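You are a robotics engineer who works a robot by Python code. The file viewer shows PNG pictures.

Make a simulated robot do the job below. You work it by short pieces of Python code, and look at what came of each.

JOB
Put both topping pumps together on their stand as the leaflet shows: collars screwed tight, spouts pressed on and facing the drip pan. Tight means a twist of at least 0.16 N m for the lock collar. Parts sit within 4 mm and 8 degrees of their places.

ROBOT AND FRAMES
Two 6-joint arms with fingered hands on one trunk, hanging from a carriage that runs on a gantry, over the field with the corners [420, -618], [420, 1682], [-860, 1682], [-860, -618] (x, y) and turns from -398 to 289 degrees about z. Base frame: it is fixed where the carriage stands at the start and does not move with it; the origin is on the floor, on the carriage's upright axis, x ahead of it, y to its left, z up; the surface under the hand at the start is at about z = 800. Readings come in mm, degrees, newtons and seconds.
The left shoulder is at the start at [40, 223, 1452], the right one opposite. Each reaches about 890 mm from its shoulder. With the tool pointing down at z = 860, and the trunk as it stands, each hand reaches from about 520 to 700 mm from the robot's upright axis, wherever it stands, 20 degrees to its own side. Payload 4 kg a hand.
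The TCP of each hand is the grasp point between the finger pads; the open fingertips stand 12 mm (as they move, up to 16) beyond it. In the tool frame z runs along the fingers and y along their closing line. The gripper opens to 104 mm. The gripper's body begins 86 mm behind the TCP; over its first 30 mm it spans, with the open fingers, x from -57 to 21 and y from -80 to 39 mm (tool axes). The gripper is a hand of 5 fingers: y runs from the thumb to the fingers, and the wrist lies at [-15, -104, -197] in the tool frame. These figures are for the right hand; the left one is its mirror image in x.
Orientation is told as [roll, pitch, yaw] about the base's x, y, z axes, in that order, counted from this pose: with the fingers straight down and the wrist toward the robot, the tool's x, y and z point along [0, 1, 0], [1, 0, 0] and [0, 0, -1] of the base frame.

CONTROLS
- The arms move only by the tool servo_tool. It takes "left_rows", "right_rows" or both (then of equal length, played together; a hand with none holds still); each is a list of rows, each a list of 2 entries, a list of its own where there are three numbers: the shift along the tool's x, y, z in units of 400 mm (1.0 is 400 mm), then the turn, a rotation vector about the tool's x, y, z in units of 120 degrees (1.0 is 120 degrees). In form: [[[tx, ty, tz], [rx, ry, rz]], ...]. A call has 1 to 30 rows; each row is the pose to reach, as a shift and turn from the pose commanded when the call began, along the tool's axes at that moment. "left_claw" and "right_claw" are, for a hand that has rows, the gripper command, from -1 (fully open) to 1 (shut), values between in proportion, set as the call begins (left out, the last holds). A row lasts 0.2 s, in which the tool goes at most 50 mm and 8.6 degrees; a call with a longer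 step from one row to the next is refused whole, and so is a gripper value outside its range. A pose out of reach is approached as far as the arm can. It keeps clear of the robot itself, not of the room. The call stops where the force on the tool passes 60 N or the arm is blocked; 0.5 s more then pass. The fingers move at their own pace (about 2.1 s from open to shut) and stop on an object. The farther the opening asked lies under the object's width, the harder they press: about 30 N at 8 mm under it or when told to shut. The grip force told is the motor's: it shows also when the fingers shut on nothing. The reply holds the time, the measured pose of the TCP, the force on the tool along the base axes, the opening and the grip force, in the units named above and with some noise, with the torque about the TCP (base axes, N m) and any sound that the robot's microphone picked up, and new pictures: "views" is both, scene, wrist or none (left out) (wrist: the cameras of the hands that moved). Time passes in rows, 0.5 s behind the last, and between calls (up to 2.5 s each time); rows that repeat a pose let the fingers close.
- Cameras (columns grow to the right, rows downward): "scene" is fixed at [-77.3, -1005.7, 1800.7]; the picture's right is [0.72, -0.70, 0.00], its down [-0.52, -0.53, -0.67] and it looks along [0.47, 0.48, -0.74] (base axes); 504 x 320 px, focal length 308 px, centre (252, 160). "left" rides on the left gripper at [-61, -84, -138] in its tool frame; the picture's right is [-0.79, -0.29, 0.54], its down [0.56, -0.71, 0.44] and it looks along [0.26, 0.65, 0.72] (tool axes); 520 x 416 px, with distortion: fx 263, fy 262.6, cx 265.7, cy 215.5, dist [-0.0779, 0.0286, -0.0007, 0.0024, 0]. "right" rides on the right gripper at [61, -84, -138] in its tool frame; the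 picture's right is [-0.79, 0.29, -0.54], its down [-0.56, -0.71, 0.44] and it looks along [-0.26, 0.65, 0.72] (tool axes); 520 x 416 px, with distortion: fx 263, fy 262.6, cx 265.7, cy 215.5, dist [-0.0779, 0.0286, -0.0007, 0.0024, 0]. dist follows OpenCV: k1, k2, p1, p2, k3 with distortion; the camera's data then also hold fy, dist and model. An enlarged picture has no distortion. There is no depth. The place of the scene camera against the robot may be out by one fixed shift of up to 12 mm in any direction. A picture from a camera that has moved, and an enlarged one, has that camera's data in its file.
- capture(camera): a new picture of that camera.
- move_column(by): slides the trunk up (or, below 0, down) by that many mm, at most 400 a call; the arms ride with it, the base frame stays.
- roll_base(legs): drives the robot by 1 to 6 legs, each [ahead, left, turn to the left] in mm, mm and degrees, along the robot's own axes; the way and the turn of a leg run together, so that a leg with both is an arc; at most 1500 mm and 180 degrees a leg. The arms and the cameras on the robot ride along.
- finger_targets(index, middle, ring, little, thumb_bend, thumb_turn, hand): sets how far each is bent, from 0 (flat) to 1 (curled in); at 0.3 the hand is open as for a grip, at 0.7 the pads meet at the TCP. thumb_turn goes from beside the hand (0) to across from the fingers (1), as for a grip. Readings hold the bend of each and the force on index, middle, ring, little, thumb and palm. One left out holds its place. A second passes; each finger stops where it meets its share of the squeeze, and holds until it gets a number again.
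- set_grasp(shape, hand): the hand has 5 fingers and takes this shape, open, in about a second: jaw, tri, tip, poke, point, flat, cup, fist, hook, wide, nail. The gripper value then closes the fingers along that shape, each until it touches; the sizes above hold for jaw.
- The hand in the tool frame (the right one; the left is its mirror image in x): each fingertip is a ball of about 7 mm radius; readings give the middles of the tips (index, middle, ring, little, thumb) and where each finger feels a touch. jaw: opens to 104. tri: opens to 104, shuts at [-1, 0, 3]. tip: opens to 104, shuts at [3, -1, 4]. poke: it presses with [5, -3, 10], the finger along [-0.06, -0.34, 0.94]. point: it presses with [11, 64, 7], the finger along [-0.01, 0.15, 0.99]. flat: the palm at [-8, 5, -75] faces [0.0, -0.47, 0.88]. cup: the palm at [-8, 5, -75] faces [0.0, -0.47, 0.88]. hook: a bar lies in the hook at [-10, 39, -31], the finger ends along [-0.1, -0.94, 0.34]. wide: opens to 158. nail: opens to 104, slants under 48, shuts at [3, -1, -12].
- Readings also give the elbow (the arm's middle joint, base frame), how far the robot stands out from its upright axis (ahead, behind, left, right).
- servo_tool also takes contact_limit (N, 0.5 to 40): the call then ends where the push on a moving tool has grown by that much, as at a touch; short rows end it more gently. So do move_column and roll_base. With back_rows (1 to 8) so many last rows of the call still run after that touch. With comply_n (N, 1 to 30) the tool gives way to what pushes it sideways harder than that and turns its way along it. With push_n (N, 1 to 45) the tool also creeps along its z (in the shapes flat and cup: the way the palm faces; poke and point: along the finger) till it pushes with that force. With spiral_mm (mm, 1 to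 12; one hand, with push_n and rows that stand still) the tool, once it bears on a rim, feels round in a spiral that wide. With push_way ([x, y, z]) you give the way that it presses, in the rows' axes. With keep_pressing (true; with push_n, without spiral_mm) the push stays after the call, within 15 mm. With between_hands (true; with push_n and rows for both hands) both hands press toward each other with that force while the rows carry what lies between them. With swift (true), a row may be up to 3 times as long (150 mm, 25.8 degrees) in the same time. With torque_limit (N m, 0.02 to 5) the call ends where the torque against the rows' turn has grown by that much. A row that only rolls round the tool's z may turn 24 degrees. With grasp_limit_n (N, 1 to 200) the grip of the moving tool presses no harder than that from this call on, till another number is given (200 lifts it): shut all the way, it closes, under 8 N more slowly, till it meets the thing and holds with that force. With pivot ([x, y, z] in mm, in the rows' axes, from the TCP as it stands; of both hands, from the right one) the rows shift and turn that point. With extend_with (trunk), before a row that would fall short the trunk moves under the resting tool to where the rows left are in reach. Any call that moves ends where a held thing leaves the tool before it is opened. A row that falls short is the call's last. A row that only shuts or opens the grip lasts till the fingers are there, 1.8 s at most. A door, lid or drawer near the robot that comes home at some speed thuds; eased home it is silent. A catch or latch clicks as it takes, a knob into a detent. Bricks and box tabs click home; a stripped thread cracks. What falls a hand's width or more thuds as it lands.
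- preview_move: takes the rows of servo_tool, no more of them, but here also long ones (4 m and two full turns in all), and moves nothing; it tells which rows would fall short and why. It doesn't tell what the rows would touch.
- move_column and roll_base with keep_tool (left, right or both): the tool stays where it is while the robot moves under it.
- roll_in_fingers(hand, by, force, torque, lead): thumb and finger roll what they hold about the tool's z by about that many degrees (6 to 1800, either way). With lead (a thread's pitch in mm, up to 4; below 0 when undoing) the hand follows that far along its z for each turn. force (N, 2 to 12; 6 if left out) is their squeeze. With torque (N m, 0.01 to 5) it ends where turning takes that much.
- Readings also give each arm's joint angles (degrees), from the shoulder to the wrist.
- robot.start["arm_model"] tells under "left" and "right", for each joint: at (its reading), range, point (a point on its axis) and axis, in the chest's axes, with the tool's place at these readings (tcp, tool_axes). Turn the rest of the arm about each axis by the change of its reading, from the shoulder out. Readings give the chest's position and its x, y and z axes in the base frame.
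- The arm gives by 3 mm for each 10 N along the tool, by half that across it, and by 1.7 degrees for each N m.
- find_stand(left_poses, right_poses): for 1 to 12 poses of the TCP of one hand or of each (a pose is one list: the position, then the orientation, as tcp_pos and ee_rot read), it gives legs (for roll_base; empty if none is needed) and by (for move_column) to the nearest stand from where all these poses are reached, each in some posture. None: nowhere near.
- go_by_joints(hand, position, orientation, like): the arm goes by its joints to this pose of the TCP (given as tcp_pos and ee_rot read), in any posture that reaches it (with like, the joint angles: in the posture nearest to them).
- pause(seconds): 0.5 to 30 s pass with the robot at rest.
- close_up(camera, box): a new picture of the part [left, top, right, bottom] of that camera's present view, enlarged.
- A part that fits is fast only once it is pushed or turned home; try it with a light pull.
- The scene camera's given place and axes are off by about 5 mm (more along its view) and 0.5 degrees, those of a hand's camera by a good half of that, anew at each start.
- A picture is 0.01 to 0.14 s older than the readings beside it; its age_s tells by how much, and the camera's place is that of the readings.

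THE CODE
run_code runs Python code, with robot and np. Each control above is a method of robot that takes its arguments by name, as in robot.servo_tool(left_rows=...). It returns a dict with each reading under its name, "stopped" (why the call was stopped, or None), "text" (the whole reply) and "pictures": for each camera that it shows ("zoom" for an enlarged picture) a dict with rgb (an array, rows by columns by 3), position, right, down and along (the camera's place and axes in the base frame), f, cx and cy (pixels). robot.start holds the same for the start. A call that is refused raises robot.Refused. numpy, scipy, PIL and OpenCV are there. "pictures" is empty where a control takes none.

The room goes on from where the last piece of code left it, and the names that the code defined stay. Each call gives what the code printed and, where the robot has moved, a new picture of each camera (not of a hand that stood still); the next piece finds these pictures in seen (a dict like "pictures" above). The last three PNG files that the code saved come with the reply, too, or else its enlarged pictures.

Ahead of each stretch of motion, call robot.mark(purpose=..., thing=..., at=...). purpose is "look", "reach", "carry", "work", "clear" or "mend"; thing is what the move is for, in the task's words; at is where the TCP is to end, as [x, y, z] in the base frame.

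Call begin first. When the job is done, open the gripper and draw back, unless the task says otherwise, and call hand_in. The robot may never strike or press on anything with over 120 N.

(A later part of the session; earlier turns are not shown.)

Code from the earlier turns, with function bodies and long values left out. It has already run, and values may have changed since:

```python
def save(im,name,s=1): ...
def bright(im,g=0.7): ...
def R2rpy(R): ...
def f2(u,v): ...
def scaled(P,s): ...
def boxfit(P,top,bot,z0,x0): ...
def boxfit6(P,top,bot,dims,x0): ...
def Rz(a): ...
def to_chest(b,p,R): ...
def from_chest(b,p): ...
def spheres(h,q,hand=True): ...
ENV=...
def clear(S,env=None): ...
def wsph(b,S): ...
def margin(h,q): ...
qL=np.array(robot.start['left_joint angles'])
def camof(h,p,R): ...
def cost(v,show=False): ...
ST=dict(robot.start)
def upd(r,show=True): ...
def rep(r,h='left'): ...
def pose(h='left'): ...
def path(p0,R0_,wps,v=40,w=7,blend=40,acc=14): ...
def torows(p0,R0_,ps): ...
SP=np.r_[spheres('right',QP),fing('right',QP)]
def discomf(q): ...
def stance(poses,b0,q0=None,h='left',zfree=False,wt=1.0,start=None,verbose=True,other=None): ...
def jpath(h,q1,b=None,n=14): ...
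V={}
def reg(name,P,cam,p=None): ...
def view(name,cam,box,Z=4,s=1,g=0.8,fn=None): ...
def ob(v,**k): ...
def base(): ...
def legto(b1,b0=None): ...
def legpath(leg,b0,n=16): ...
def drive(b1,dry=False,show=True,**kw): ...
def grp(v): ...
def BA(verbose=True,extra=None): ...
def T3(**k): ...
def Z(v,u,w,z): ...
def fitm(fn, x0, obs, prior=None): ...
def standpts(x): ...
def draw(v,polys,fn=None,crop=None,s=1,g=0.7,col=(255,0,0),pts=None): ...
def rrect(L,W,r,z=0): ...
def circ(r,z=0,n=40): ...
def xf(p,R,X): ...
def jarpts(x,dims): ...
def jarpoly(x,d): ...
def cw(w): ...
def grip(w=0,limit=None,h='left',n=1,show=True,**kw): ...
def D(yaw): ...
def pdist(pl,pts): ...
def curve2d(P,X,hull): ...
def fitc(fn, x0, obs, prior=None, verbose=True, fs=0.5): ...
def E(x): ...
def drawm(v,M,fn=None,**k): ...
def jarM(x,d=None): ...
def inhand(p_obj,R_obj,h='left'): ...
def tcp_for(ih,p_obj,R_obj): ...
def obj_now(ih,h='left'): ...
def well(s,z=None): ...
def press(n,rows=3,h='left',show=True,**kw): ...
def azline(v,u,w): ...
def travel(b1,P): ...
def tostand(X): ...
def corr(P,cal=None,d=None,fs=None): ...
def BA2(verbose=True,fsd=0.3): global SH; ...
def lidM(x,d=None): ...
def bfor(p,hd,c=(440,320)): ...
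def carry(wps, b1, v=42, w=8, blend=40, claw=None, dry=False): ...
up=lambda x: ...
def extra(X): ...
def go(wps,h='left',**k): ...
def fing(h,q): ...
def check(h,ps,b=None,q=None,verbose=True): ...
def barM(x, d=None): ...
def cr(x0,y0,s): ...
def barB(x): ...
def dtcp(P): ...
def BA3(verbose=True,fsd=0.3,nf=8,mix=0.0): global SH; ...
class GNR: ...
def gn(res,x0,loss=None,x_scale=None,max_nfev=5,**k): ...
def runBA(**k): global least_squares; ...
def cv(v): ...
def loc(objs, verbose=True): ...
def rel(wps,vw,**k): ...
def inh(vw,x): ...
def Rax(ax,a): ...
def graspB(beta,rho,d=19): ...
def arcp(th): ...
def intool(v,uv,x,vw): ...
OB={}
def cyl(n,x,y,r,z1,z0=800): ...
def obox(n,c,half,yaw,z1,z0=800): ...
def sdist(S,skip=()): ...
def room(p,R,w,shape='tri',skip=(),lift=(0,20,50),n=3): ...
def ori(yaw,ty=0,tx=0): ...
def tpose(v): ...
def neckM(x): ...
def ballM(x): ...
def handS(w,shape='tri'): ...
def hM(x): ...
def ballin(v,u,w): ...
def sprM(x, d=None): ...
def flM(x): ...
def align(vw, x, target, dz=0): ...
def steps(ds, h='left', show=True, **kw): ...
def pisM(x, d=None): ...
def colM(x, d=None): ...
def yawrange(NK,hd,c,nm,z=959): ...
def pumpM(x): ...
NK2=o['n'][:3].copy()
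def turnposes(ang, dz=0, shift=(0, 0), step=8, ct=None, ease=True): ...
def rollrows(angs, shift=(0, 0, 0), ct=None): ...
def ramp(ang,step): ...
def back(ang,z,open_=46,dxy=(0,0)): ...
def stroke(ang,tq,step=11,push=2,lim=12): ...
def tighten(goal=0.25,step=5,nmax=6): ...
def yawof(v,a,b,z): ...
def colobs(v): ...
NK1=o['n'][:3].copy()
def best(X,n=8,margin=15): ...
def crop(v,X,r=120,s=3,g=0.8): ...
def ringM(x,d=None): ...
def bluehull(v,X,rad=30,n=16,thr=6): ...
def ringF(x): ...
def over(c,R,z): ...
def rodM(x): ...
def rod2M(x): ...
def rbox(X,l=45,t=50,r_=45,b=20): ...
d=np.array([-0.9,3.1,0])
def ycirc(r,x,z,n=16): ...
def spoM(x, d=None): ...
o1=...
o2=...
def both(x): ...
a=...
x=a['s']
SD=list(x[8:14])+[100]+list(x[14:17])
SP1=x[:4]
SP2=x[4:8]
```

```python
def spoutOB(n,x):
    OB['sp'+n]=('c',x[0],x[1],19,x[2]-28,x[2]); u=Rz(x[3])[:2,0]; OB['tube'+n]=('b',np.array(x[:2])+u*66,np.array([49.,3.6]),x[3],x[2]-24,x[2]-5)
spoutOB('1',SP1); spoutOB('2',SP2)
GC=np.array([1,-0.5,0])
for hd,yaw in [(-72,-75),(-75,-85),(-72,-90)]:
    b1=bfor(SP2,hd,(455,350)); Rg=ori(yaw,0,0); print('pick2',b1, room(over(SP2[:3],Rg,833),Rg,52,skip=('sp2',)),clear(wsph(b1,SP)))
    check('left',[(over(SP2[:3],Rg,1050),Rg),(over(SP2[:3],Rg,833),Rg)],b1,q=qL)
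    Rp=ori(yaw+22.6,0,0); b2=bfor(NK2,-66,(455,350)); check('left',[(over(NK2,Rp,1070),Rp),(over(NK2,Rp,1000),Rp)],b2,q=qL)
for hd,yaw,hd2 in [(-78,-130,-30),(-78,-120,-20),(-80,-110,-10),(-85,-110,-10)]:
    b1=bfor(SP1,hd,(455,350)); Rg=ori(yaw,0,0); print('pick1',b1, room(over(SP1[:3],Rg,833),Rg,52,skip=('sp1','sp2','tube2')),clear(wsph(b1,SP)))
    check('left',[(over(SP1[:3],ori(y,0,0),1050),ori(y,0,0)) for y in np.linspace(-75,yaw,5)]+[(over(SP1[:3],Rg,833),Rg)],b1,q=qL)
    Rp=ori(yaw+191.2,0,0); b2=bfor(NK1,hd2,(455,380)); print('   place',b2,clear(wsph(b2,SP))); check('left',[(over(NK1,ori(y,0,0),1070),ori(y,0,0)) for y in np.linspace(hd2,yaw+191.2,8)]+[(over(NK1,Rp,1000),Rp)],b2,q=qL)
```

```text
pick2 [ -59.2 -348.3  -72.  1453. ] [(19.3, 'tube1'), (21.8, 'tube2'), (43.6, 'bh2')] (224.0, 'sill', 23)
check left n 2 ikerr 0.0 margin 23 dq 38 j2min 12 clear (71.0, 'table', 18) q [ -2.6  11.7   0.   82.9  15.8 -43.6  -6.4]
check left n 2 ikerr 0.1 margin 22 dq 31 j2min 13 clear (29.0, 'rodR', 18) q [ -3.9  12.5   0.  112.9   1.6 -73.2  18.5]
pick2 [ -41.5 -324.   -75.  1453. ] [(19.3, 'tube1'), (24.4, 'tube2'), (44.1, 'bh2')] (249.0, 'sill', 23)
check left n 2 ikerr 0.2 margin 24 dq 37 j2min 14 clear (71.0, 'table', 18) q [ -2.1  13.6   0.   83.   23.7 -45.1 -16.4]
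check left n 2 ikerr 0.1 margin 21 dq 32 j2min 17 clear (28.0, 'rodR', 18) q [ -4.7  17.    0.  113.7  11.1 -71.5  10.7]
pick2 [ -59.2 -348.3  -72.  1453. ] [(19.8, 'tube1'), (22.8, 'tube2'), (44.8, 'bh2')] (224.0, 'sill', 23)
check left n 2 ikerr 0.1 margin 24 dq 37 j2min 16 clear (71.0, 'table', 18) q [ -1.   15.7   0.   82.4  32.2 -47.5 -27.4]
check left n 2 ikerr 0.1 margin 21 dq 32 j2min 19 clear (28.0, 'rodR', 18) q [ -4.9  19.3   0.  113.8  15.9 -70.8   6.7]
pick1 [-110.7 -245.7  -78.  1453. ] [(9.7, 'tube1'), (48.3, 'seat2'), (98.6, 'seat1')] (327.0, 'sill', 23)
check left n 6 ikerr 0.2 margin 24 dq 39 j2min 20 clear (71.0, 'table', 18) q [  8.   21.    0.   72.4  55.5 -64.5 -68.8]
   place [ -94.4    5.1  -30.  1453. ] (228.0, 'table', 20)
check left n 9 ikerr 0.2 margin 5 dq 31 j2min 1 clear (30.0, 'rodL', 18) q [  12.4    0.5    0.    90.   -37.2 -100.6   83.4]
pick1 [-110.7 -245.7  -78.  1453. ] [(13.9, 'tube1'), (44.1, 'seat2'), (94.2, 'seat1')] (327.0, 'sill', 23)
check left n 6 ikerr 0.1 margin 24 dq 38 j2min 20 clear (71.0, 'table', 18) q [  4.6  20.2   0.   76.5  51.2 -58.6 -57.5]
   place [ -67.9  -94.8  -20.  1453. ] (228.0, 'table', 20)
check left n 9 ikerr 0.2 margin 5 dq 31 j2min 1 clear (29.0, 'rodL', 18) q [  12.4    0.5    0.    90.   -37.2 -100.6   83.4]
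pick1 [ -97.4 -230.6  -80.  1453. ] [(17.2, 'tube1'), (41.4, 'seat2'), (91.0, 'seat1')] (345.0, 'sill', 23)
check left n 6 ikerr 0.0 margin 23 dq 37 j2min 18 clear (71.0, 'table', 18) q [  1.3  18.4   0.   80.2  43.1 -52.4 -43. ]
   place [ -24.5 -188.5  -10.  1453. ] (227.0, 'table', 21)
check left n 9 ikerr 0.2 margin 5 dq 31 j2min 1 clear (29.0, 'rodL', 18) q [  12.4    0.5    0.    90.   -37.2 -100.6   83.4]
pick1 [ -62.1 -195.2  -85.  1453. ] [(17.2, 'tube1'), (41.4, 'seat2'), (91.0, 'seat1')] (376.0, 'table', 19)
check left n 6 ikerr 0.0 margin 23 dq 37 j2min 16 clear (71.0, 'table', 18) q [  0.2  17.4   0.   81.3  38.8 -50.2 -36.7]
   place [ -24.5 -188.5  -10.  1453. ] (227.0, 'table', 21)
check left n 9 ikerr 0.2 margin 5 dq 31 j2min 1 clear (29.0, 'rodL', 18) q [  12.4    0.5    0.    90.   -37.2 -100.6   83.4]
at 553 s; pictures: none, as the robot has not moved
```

```python
robot.mark(purpose='clear',thing='second blue ring',at=[522,24,1046])
p,R=pose()
r=upd(robot.servo_tool(left_rows=torows(p,R,[(p+[0,0,0.8],R),(p+[0,0,1.5],R)]),left_claw=cw(38)))
b1=bfor(SP2,-72,(455,350)); Rg=ori(-85,0,0)
T=travel(b1,(over(SP2[:3],Rg,1052),Rg)); print(T[0],R2rpy(T[1]))
robot.mark(purpose='reach',thing='first spout',at=[414,-673,833])
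sv=ENV.pop('rodR')
go([(p+[0,0,30],R),(p+[0,0,60],R),T],v=36,w=6,blend=10,show=False,claw=cw(52))
ENV['rodR']=sv
drive(b1,show=False); rep(ST); print(base())
r=go([(over(SP2[:3],Rg,880),Rg)],v=42)
view('l150','left',[225,220,400,360],Z=6,s=1.0)
view('r150','right',rbox(SP2[:3],55,45,55,35),Z=6,s=1.5)
```

```text
t 555.0 stop: None
  left [522.1, 24.0, 978.3] [0.0, 0.1, -65.9] F [0.0, 0.6, -0.6] T [0.04, 0.01, 0.01] w 38.0 g 0.0 ff [0.1, 0.1, 0.0, 0.0, 0.0, 0.0]
  | left joints allow a turn about the tool's z of: [110.0, -120.0]
[ 528.    20.2 1052. ] [  0.    0.  -79.1]
   err [-1.3  0.4  3.4] ang 0.30
leg [ 571.2 -308.3   -5.9] {'left': (27.0, 'rodR', 27), 'right': (217.0, 'sill', 29)} ymin -348 tcp max x 527 end [ 412.2 -672.9 1055.4]
t 560.4 stop: None
  left [410.2, -675.8, 1052.5] [0.2, 0.0, -85.4] F [0.5, -0.9, 0.5] T [0.0, 0.01, -0.03] w 51.2 g 0.1 ff [0.0, 0.1, 0.0, 0.0, 0.0, 0.0]
[ -60.1 -350.6  -72.2 1453.2]
t 562.2 stop: None
  left [414.0, -675.2, 880.5] [-0.1, 0.0, -85.1] F [1.2, 0.2, 0.8] T [0.0, -0.01, 0.0] w 51.2 g 0.0 ff [0.0, 0.0, 0.0, 0.1, 0.0, 0.0]
  | left joints allow a turn about the tool's z of: [150.0, -180.0]
   err [ 0.7 -1.7  0.5] ang 0.14
[156.1 247.4]
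at 562 s; pictures: scene, right, left, l150.png, r150.png
```

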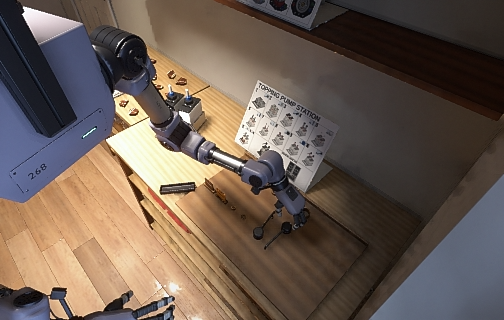

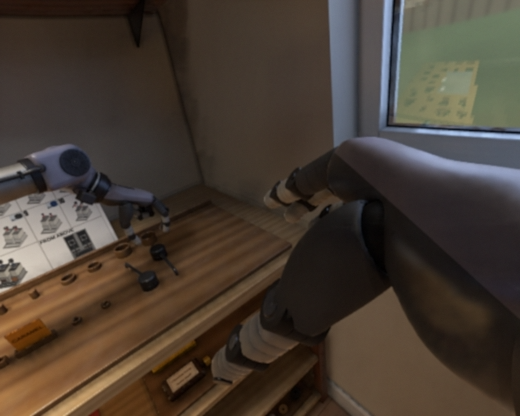

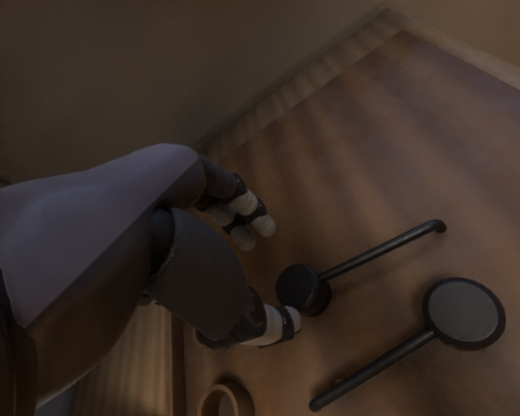

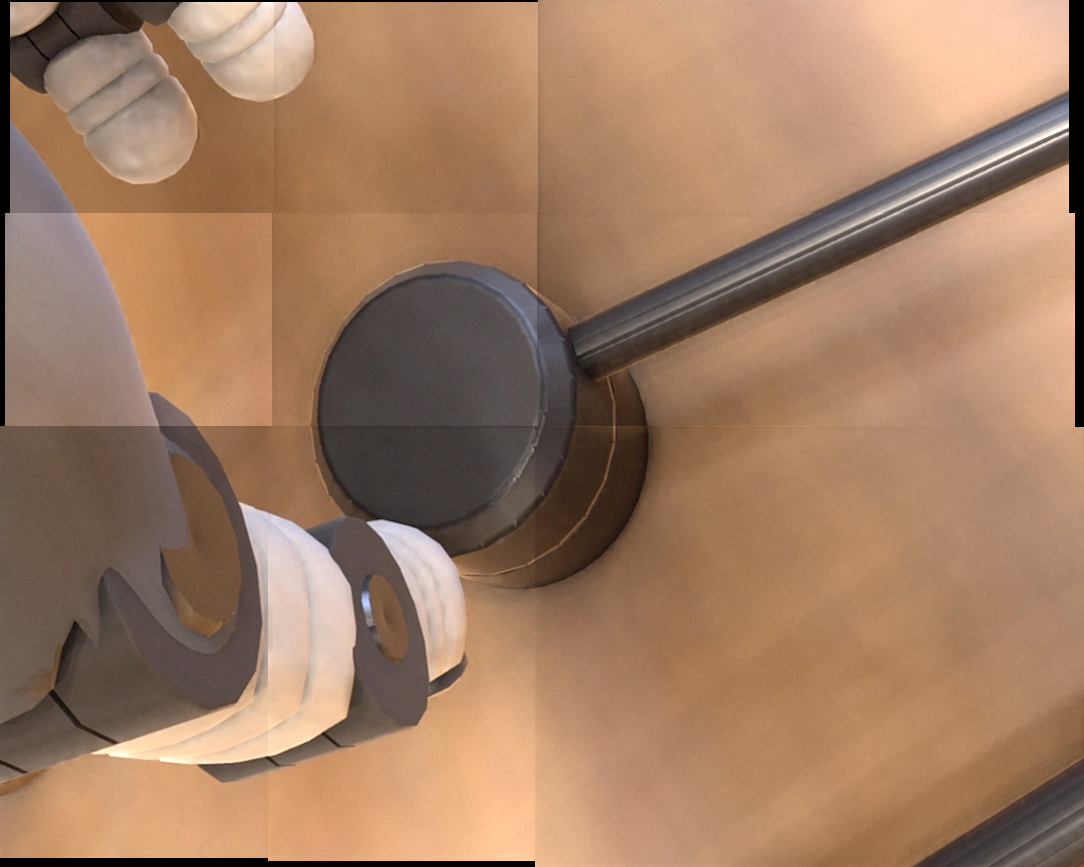

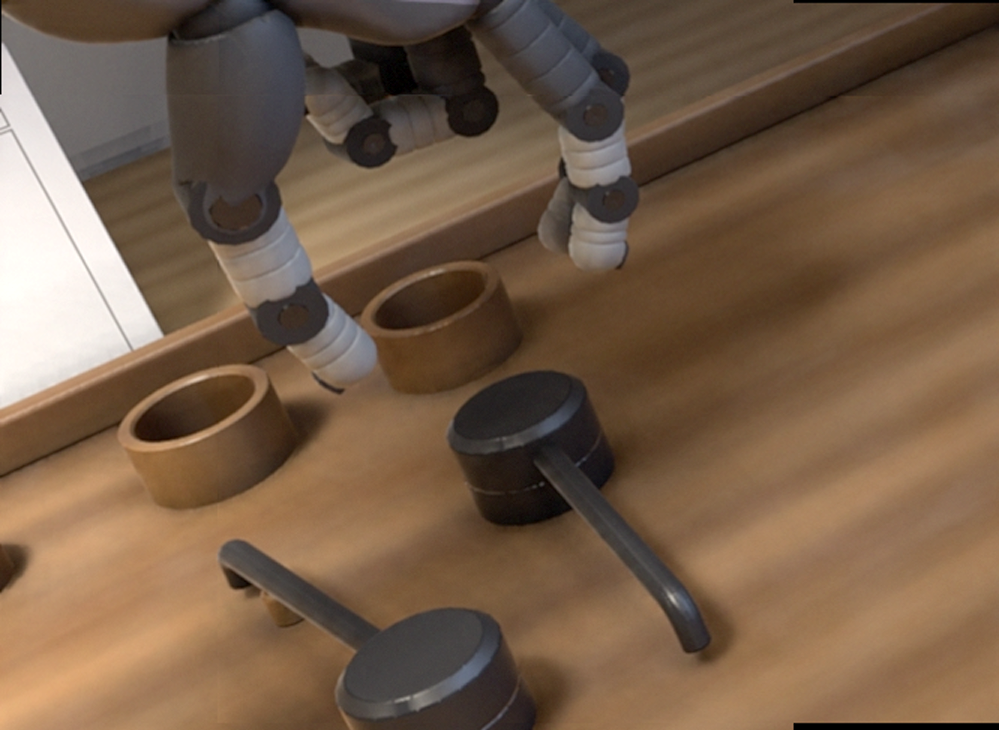

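```python
oS=[('l150','H',[(455,261),(500,269),(545,297),(640,398),(649,450),(632,515),(585,567),(525,589),(470,578),(340,508),(312,430),(322,360),(360,300),(410,269)]),('l150','top',[(445,275),(500,293),(535,345),(541,415),(520,475),(470,518),(420,530),(345,490),(319,420),(335,345),(385,290)]),('l150','Ht',[(620,303),(850,196),(1060,97),(630,364),(850,262),(1060,168)]),
('r150','H',[(540,371),(580,380),(598,420),(614,460),(580,510),(520,525),(485,516),(465,478),(447,435),(470,402),(505,380)]),('r150','Ht',[(570,456),(630,528),(680,586),(548,477),(605,545),(660,608)]),('r150','Ptip',[(696,645)])]
a=loc({'s':dict(fn=spoM,x=SP2,obs=oS,sd=[3,3,1,3])}); c=a['s']; print(tpose('l150')[0],pose()[0])
drawm('l150',spoM(c),'a.png',crop=[250,50,1080,650])
view('l150b','left',[300,205,520,416],Z=4,s=1.0)
```

```text
big res s r150 H [ 0.   0.   0.4  0.4 -1.3  0.3  0.7  0.2 -0.1  0.7  0.3]
   big res s r150 Ptip [0.4 1.1]
s [415.05, -673.43, 841.07, 179.64] sd [0.75, 0.68, 0.65, 0.12]
[ 414.1 -674.8  879.4] [ 414.  -675.2  880.5]
at 562 s; pictures: a.png, l150b.png
```

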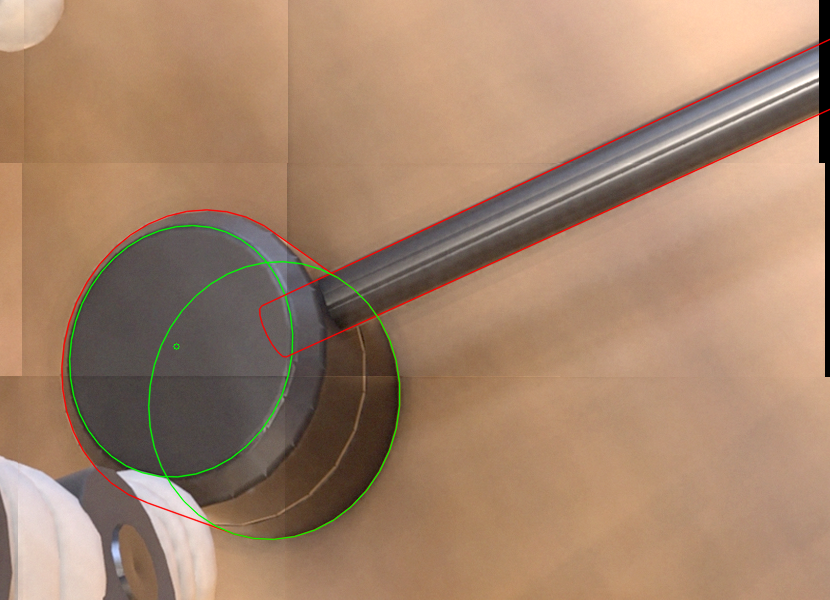

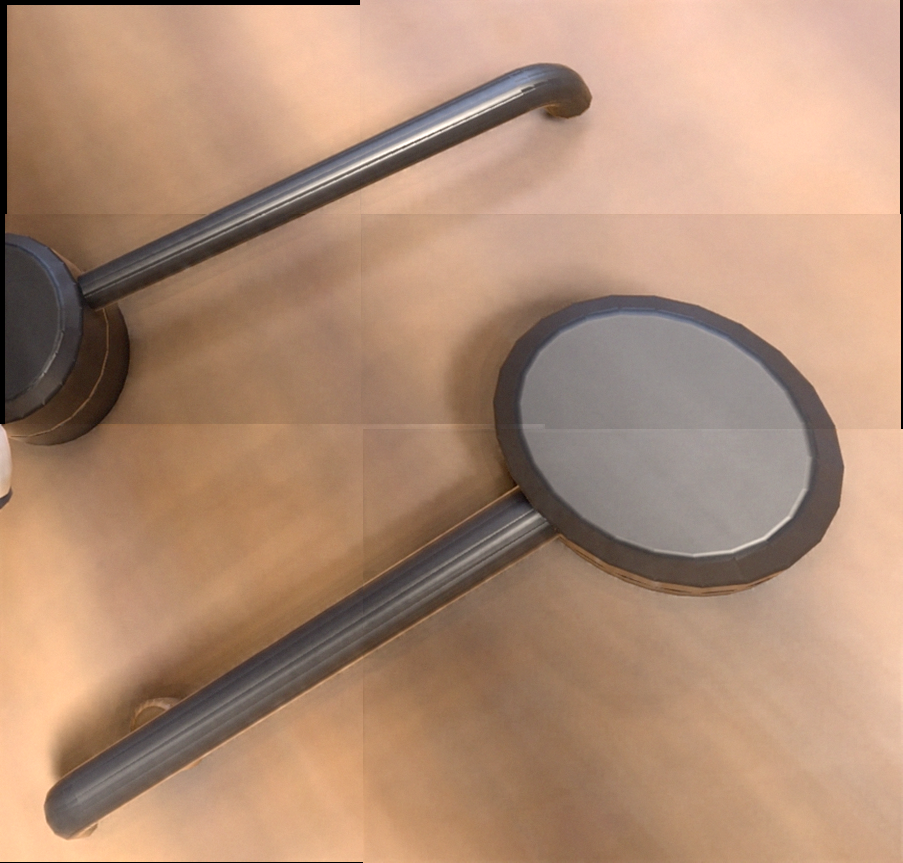

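```python
Rg=ori(-85.1,0,0); GC=np.array([1,-0.7,0])
r=rel([(over(c[:3],Rg,c[2]-8),Rg)],'l150',v=16,show=False,contact_limit=3)
r=grip(0,limit=14,n=4)
view('l151','left',[205,200,400,340],Z=6,s=1.0)
view('r151','right',rbox(SP2[:3],55,45,55,35),Z=6,s=1.5)
```

```text
err [-0.9  0.5 -0.5] ang 0.13
t 566.3 stop: None
  left [413.2, -674.2, 834.1] [-0.1, 0.0, -85.0] F [0.1, -0.4, 0.4] T [-0.04, -0.02, 0.0] w 29.5 g 11.3 ff [4.4, 5.7, 0.0, 0.1, 10.3, 0.0]
  | left_touch: [[-6.1, 17.7, 4.2], [9.1, 16.5, 3.8], -, -, [0.6, -19.1, 3.3]]
  | left joints allow a turn about the tool's z of: [90.0, -160.0]
[156.1 247.4]
at 566 s; pictures: scene, left, l151.png, r151.png
```

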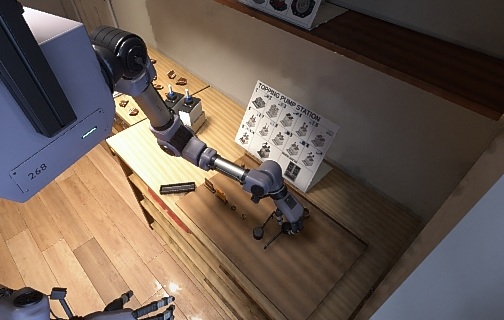

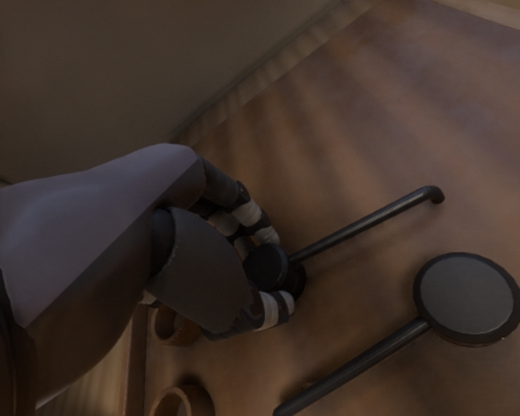

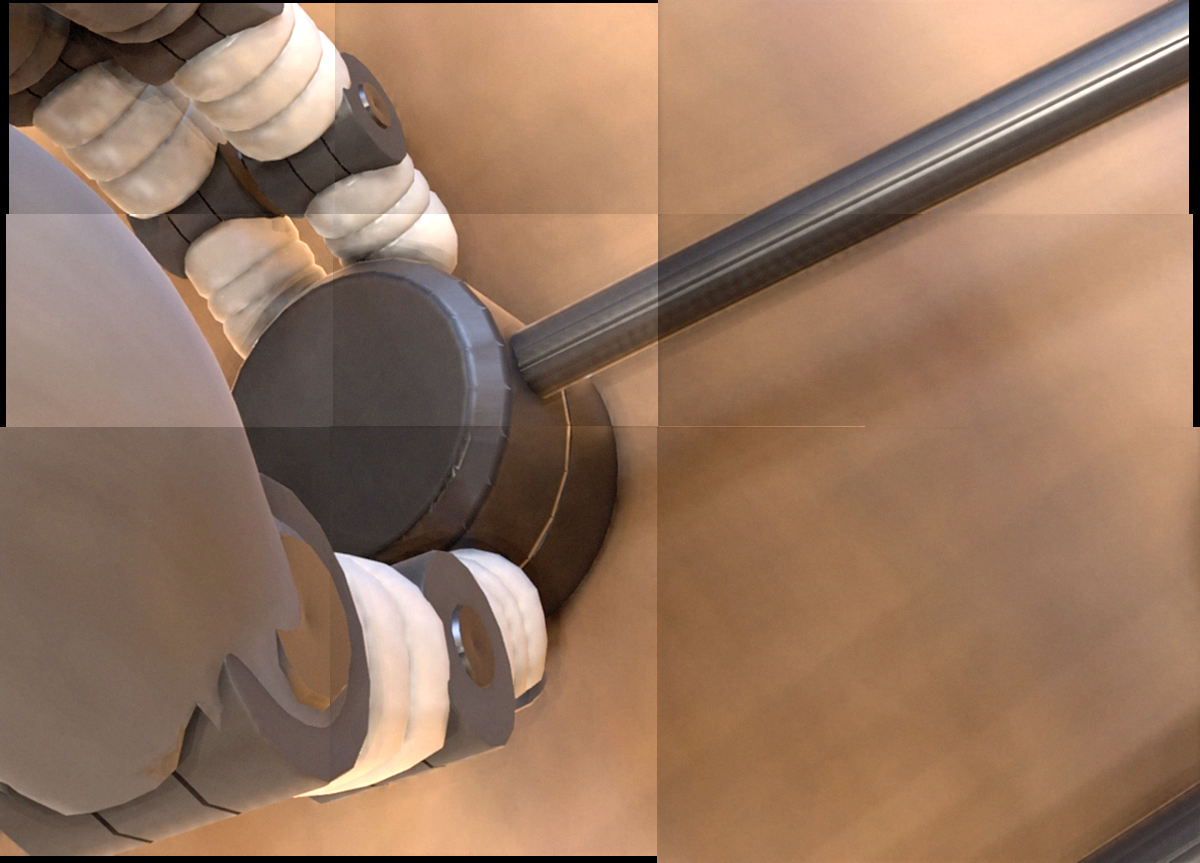

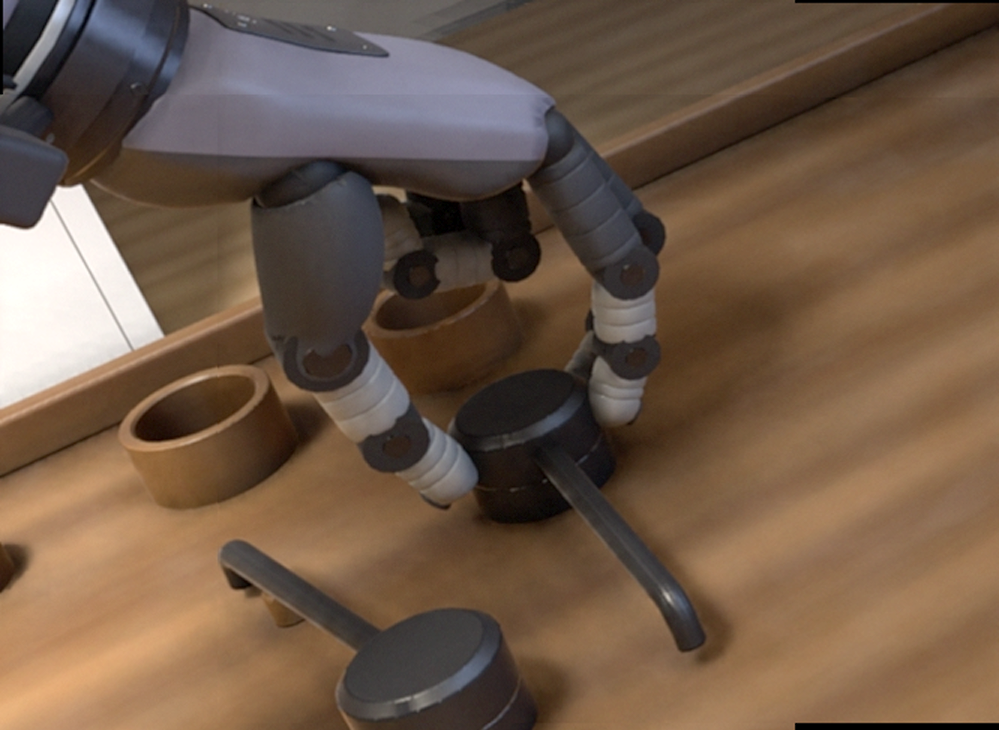

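```python
robot.mark(purpose='carry',thing='first spout',at=[522,24,1022])
del OB['sp2'],OB['tube2']
p,R=pose(); GC=np.array([1.3,-0.7,0])
b1=bfor(NK2,-66,(455,350)); Rp=ori(-85+202.5-179.6,0,0)
T=travel(b1,(over([522.2,24,0],Rp,1064),Rp)); print(b1,T[0],R2rpy(T[1]))
go([(p+[0,0,35],R),(p+[0,0,90],R),T],v=40,w=6,blend=25,acc=9,show=True)
view('r152','right',rbox(pose()[0],45,35,65,45),Z=6,s=1.5)
```

```text
[  17.7  296.3  -66.  1453. ] [ 410.6 -677.4 1064. ] [  0.    0.  -68.3]
t 568.7 stop: None
  left [409.7, -676.1, 1063.5] [-0.2, 0.1, -68.3] F [0.2, 0.1, -1.0] T [-0.03, -0.01, 0.03] w 29.0 g 13.8 ff [6.5, 7.7, 0.0, 0.0, 14.0, 0.0]
  | left_touch: [[-5.6, 15.8, 3.8], [9.2, 17.1, 4.2], -, -, [0.8, -19.1, 2.7]]
  | left joints allow a turn about the tool's z of: [100.0, -100.0]
   err [-0.9  1.3 -0.5] ang 0.23
[121.  158.3]
at 569 s; pictures: scene, left, r152.png
```

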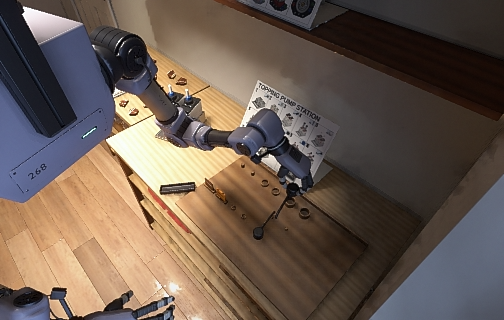

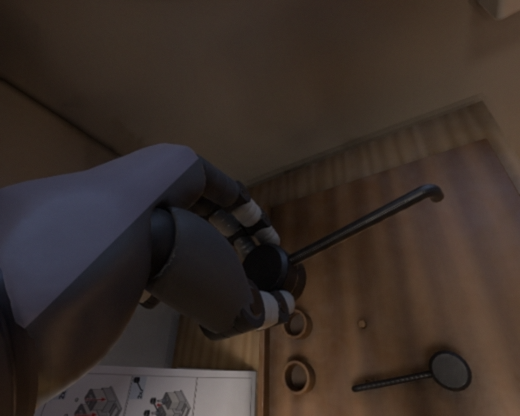

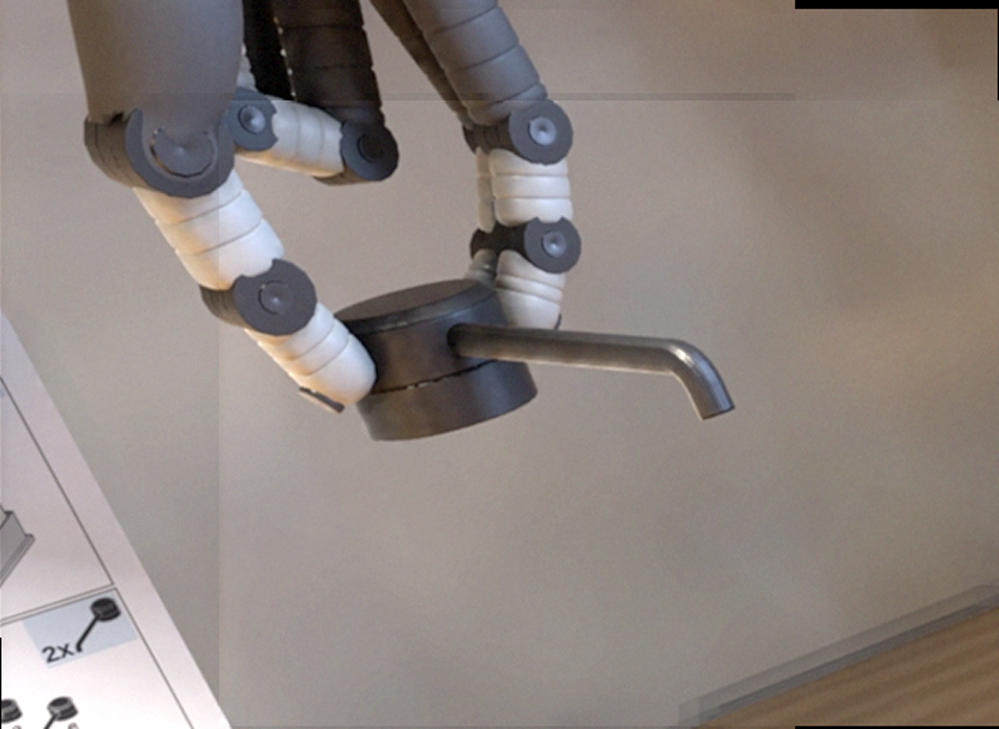

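```python
drive(b1,show=False); rep(ST); print(base())
r=go([(over([522.2,24,0],Rp,1053),Rp)],v=20)
view('l153','left',[205,200,400,340],Z=6,s=1.0)
view('r153','right',rbox((522.5,22.5,1020),45,40,55,35),Z=6,s=1.7)
```

```text
leg [-577.1  303.8    6.2] {'left': (37.0, 'rodR', 22), 'right': (215.0, 'sill', 29)} ymin -351 tcp max x 520 end [ 520.3   24.  1063.5]
t 572.6 stop: None
  left [515.2, 29.4, 1063.5] [-0.2, 0.2, -62.7] F [-0.6, -0.2, 0.0] T [0.03, -0.03, -0.01] w 28.6 g 14.1 ff [6.1, 7.7, 0.1, 0.1, 13.6, 0.0]
  | left_touch: [[-5.5, 15.7, 3.8], [9.2, 17.7, 4.0], -, -, [2.4, -19.2, 2.7]]
[  15.   305.2  -66.4 1451.1]
t 573.5 stop: None
  left [522.0, 24.3, 1054.1] [-0.2, 0.0, -62.2] F [-0.2, 1.0, 0.1] T [0.0, -0.02, 0.02] w 27.8 g 14.1 ff [5.8, 7.7, 0.0, 0.1, 13.3, 0.0]
  | left_touch: [[-6.7, 17.2, 4.7], [8.9, 16.9, 3.9], -, -, [1.3, -18.2, 3.9]]
  | left joints allow a turn about the tool's z of: [100.0, -100.0]
   err [0.6 1.5 1.1] ang 0.22
[132.1 176.7]
at 573 s; pictures: scene, right, left, l153.png, r153.png
```

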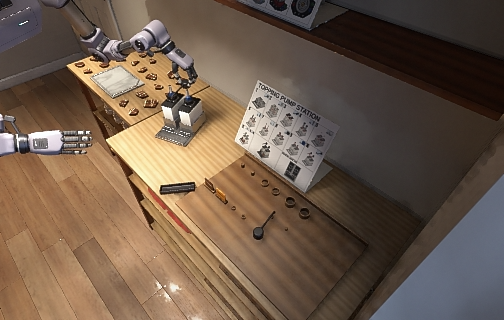

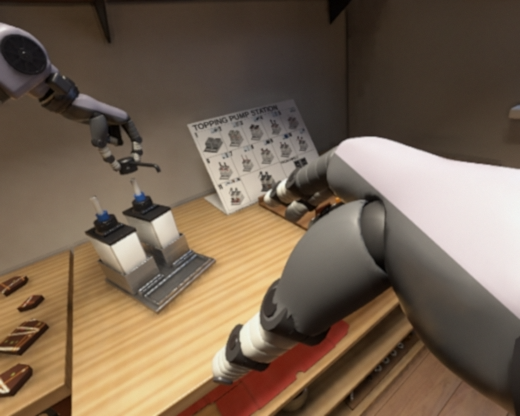

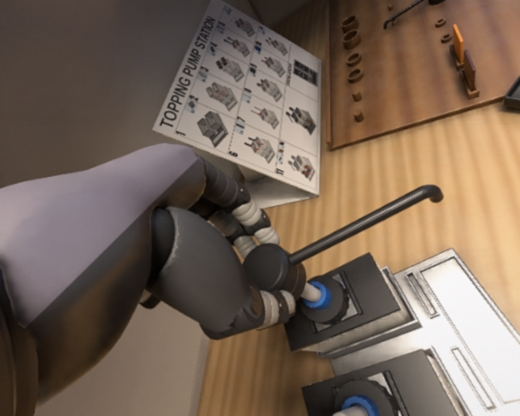

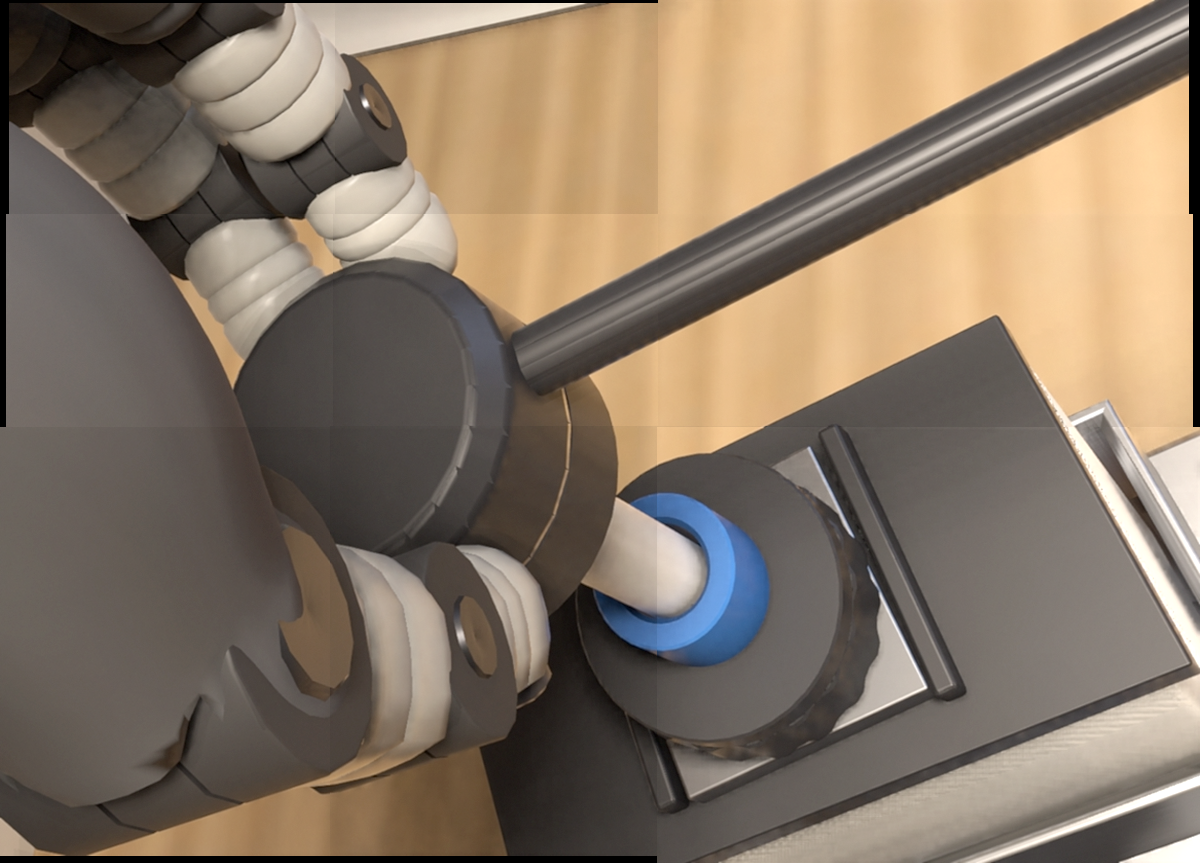

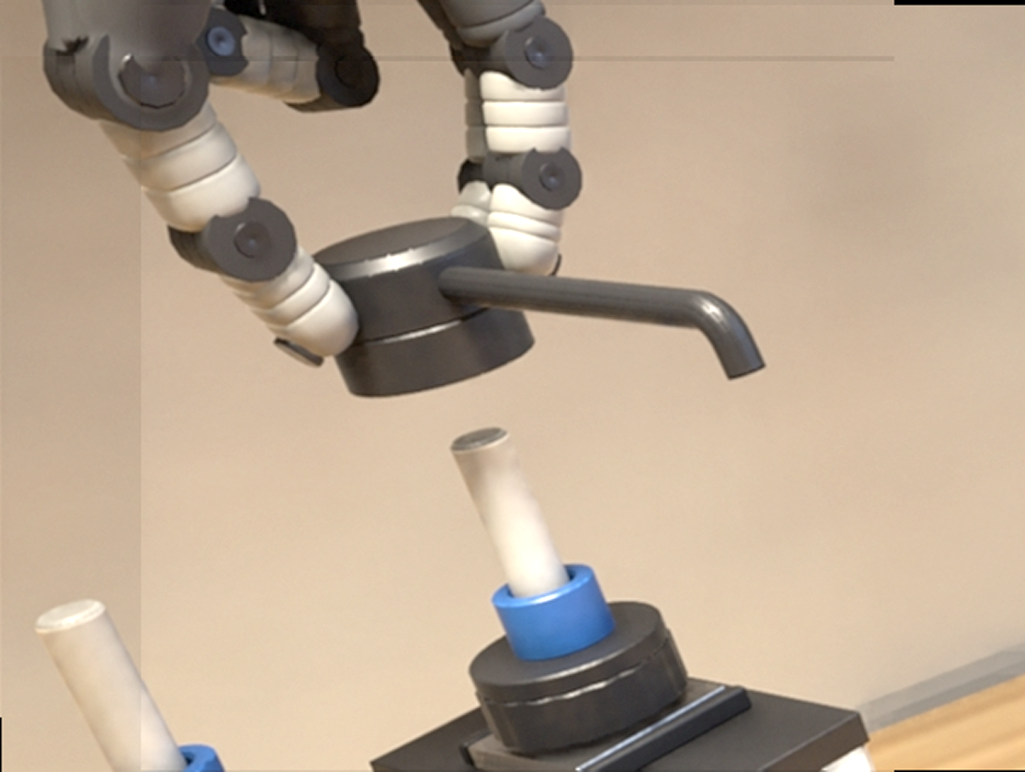

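```python
p,R=pose(); c0=p+R@[1.3,-0.7,-7.5]
oS=[('l153','H',[(392,258),(435,265),(470,289),(518,324),(600,392),(617,445),(613,505),(588,570),(556,608),(330,274),(280,316),(238,378)]),('l153','top',[(380,272),(420,285),(455,325),(467,385),(458,450),(430,510),(395,545),(310,296)]),('l153','Ht',[(560,306),(850,160),(1140,12),(590,372),(880,232),(1170,88)]),
('r153','H',[(455,217),(485,226),(525,312),(534,340),(505,362),(440,386),(380,397),(352,392),(340,368),(315,255),(360,236),(405,223)]),('r153','Ht',[(470,266),(580,278),(680,288),(470,302),(580,316),(680,327)]),('r153','Ptip',[(747,371)])]
oR=[('l153','Hr',[(620,497),(690,539),(585,583),(645,612)]),('r153','Hr',[(451,450),(480,520),(510,592),(508,434),(538,503),(566,572),(480,429)]),('r153','Pt',[(479,439)]),
 ('l153','ctop',[(715,453),(660,465),(620,492),(577,595),(590,660),(630,715),(700,742),(770,718),(825,655),(843,585),(825,515),(775,467)]),
 ('r153','ctop',[(469,675),(490,648),(630,602),(658,609),(660,625),(620,660),(550,690),(490,695)])]
hb=bluehull('r153',(522,24,972),thr=10,n=16,rad=20); hb=[q for q in hb if q[1]>598]
hb2=[q for q in bluehull('l153',(522,24,972),thr=10,n=20,rad=20) if q[0]>640]
def rod3M(x):
    M=rod2M(x[:6]); M['Hb']=ringM(np.array(x[:3])+[x[6],x[7],13.8])['H']; return M
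oR+=[('r153','Hb',hb),('l153','Hb',hb2)]
a=loc({'s':dict(fn=spoM,x=np.r_[c0,202.5,0,0],obs=oS),'rod':dict(fn=rod3M,x=[522.2,24,965.4,0,0,49.8,0,0],obs=oR,sd=[5,5,1,1.5,1.5,0.6,1,1])})
M={**{k+'1':v for k,v in spoM(a['s']).items()},**rod3M(a['rod'])}
drawm('l153',M,'a.png',crop=[200,200,950,800],s=1.3); drawm('r153',M,'b.png',crop=[280,190,800,772],s=1.6)
sb=a['s'][:3]-E(np.r_[a['s'][4:6],0])[:,2]*27.5; rt=a['rod'][:3]+a['rod'][3:6]; print(sb,rt,rt-sb)
print(yawof('l153',(810,448),(928,688),947.5), yawof('l153',(997,317),(1190,665),940), yawof('l153',(1108,402),(1198,553),864.7))
```

```text
big res s r153 Ptip [-0.1  1.1]
   big res rod r153 ctop [ 0.5 -0.3  0.2  0.2  0.3  1.3  2.7  2.6]
s [523.67, 25.82, 1060.0, 201.88, -0.75, 0.41] sd [0.79, 0.65, 0.62, 0.17, 0.47, 0.23]
rod [522.03, 24.66, 966.13, 0.46, 0.39, 49.73, 0.49, -0.13] sd [0.86, 0.67, 0.66, 0.71, 0.27, 0.33, 0.21, 0.16]
[ 523.5   25.5 1032.5] [ 522.5   25.  1015.9] [ -1.   -0.4 -16.6]
(25.2, array([503.6,  16.5, 947.5]), 39.9) (22.7, array([472.4,   2.8, 940. ]), 57.5) (23.2, array([474.2, -17.7, 864.7]), 32.1)
at 573 s; pictures: a.png, b.png
```

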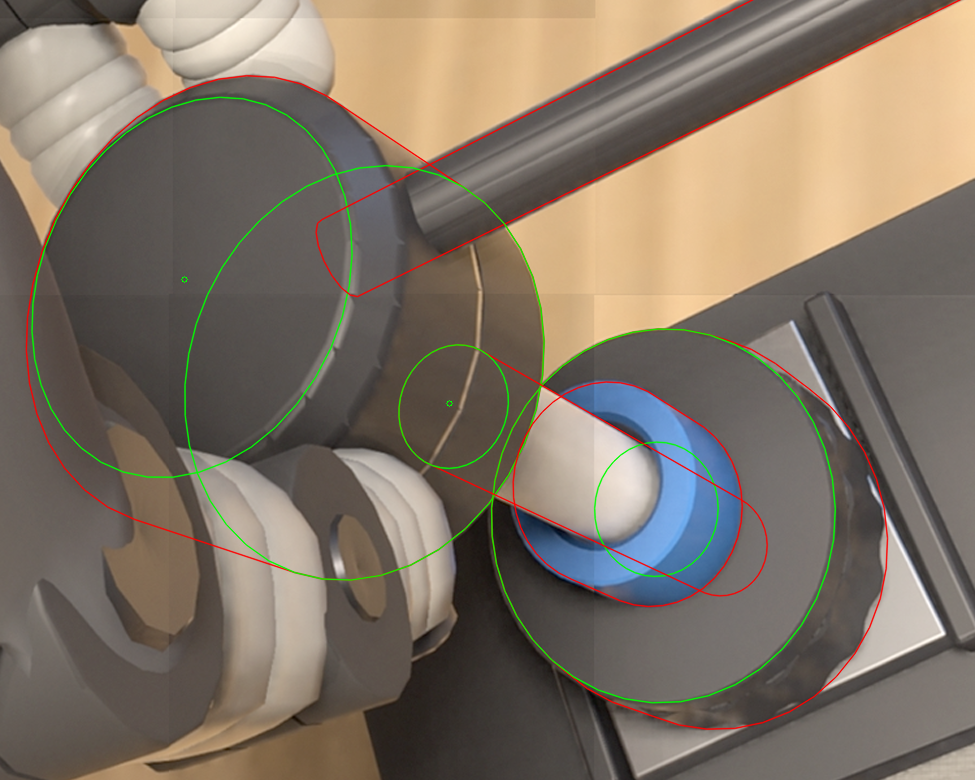

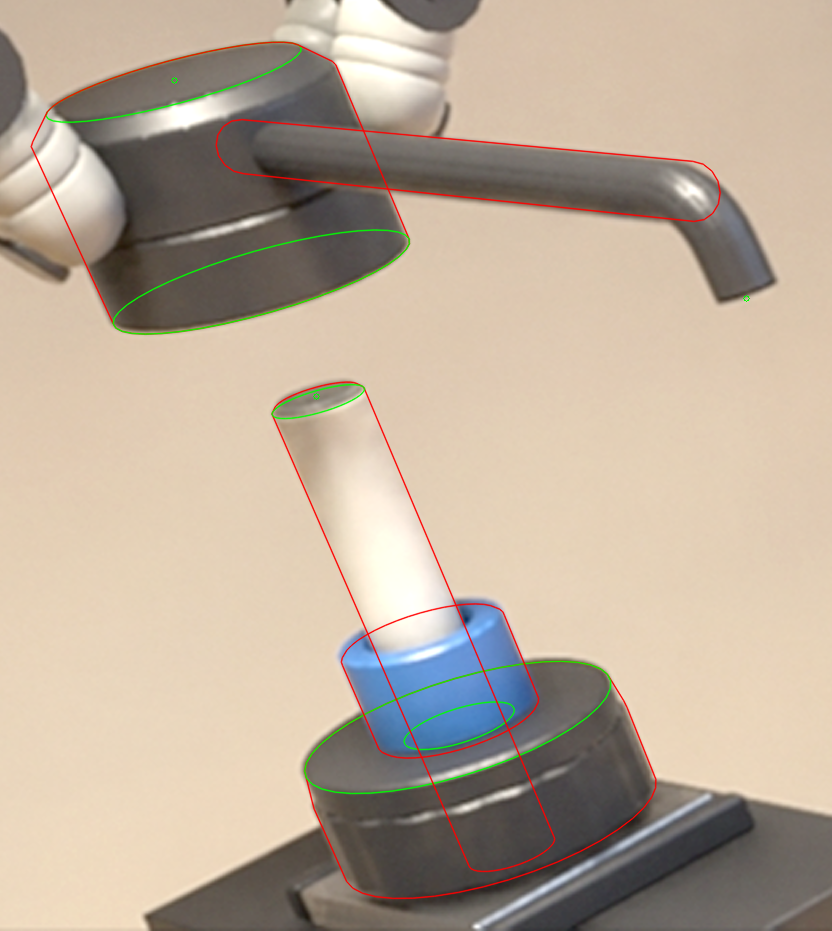

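```python
d=np.array([-1.0,-0.4,0]); p,R=pose(); z00=p[2]
ps=[(p+d*min(1,z/8)+[0,0,-z],Rz(0.7*min(1,z/8))@R) for z in [4,8,12,15,17.5,20,22.5,25,27.5,30,32]]
r=upd(robot.servo_tool(left_rows=torows(p,R,ps),contact_limit=2.0)); print(z00-pose()[0][2])
view('r154','right',rbox((522.5,22.5,1015),45,40,55,35),Z=6,s=1.7)
```

```text
t 575.5 stop: stopped in row 7 (left hand): the force on the tool changed by as much as was asked; the commanded pose now lies on the row's line, as far along as the tool got
  left [521.3, 24.0, 1033.0] [0.0, -0.1, -61.4] F [0.5, -0.1, 0.2] T [-0.02, 0.01, -0.02] w 27.6 g 14.0 ff [5.8, 7.8, 0.1, 0.0, 13.5, 0.0]
  | left_touch: [[-6.2, 15.5, 4.0], [8.5, 17.2, 4.5], -, -, [0.9, -19.1, 2.4]]
  | left joints allow a turn about the tool's z of: [100.0, -100.0]
  | stopped in row 7 (left hand): the force on the tool changed by as much as was asked; the commanded pose now lies on the row's line, as far along as the tool got
21.09999999999991
[133.  178.9]
at 575 s; pictures: scene, left, r154.png
```

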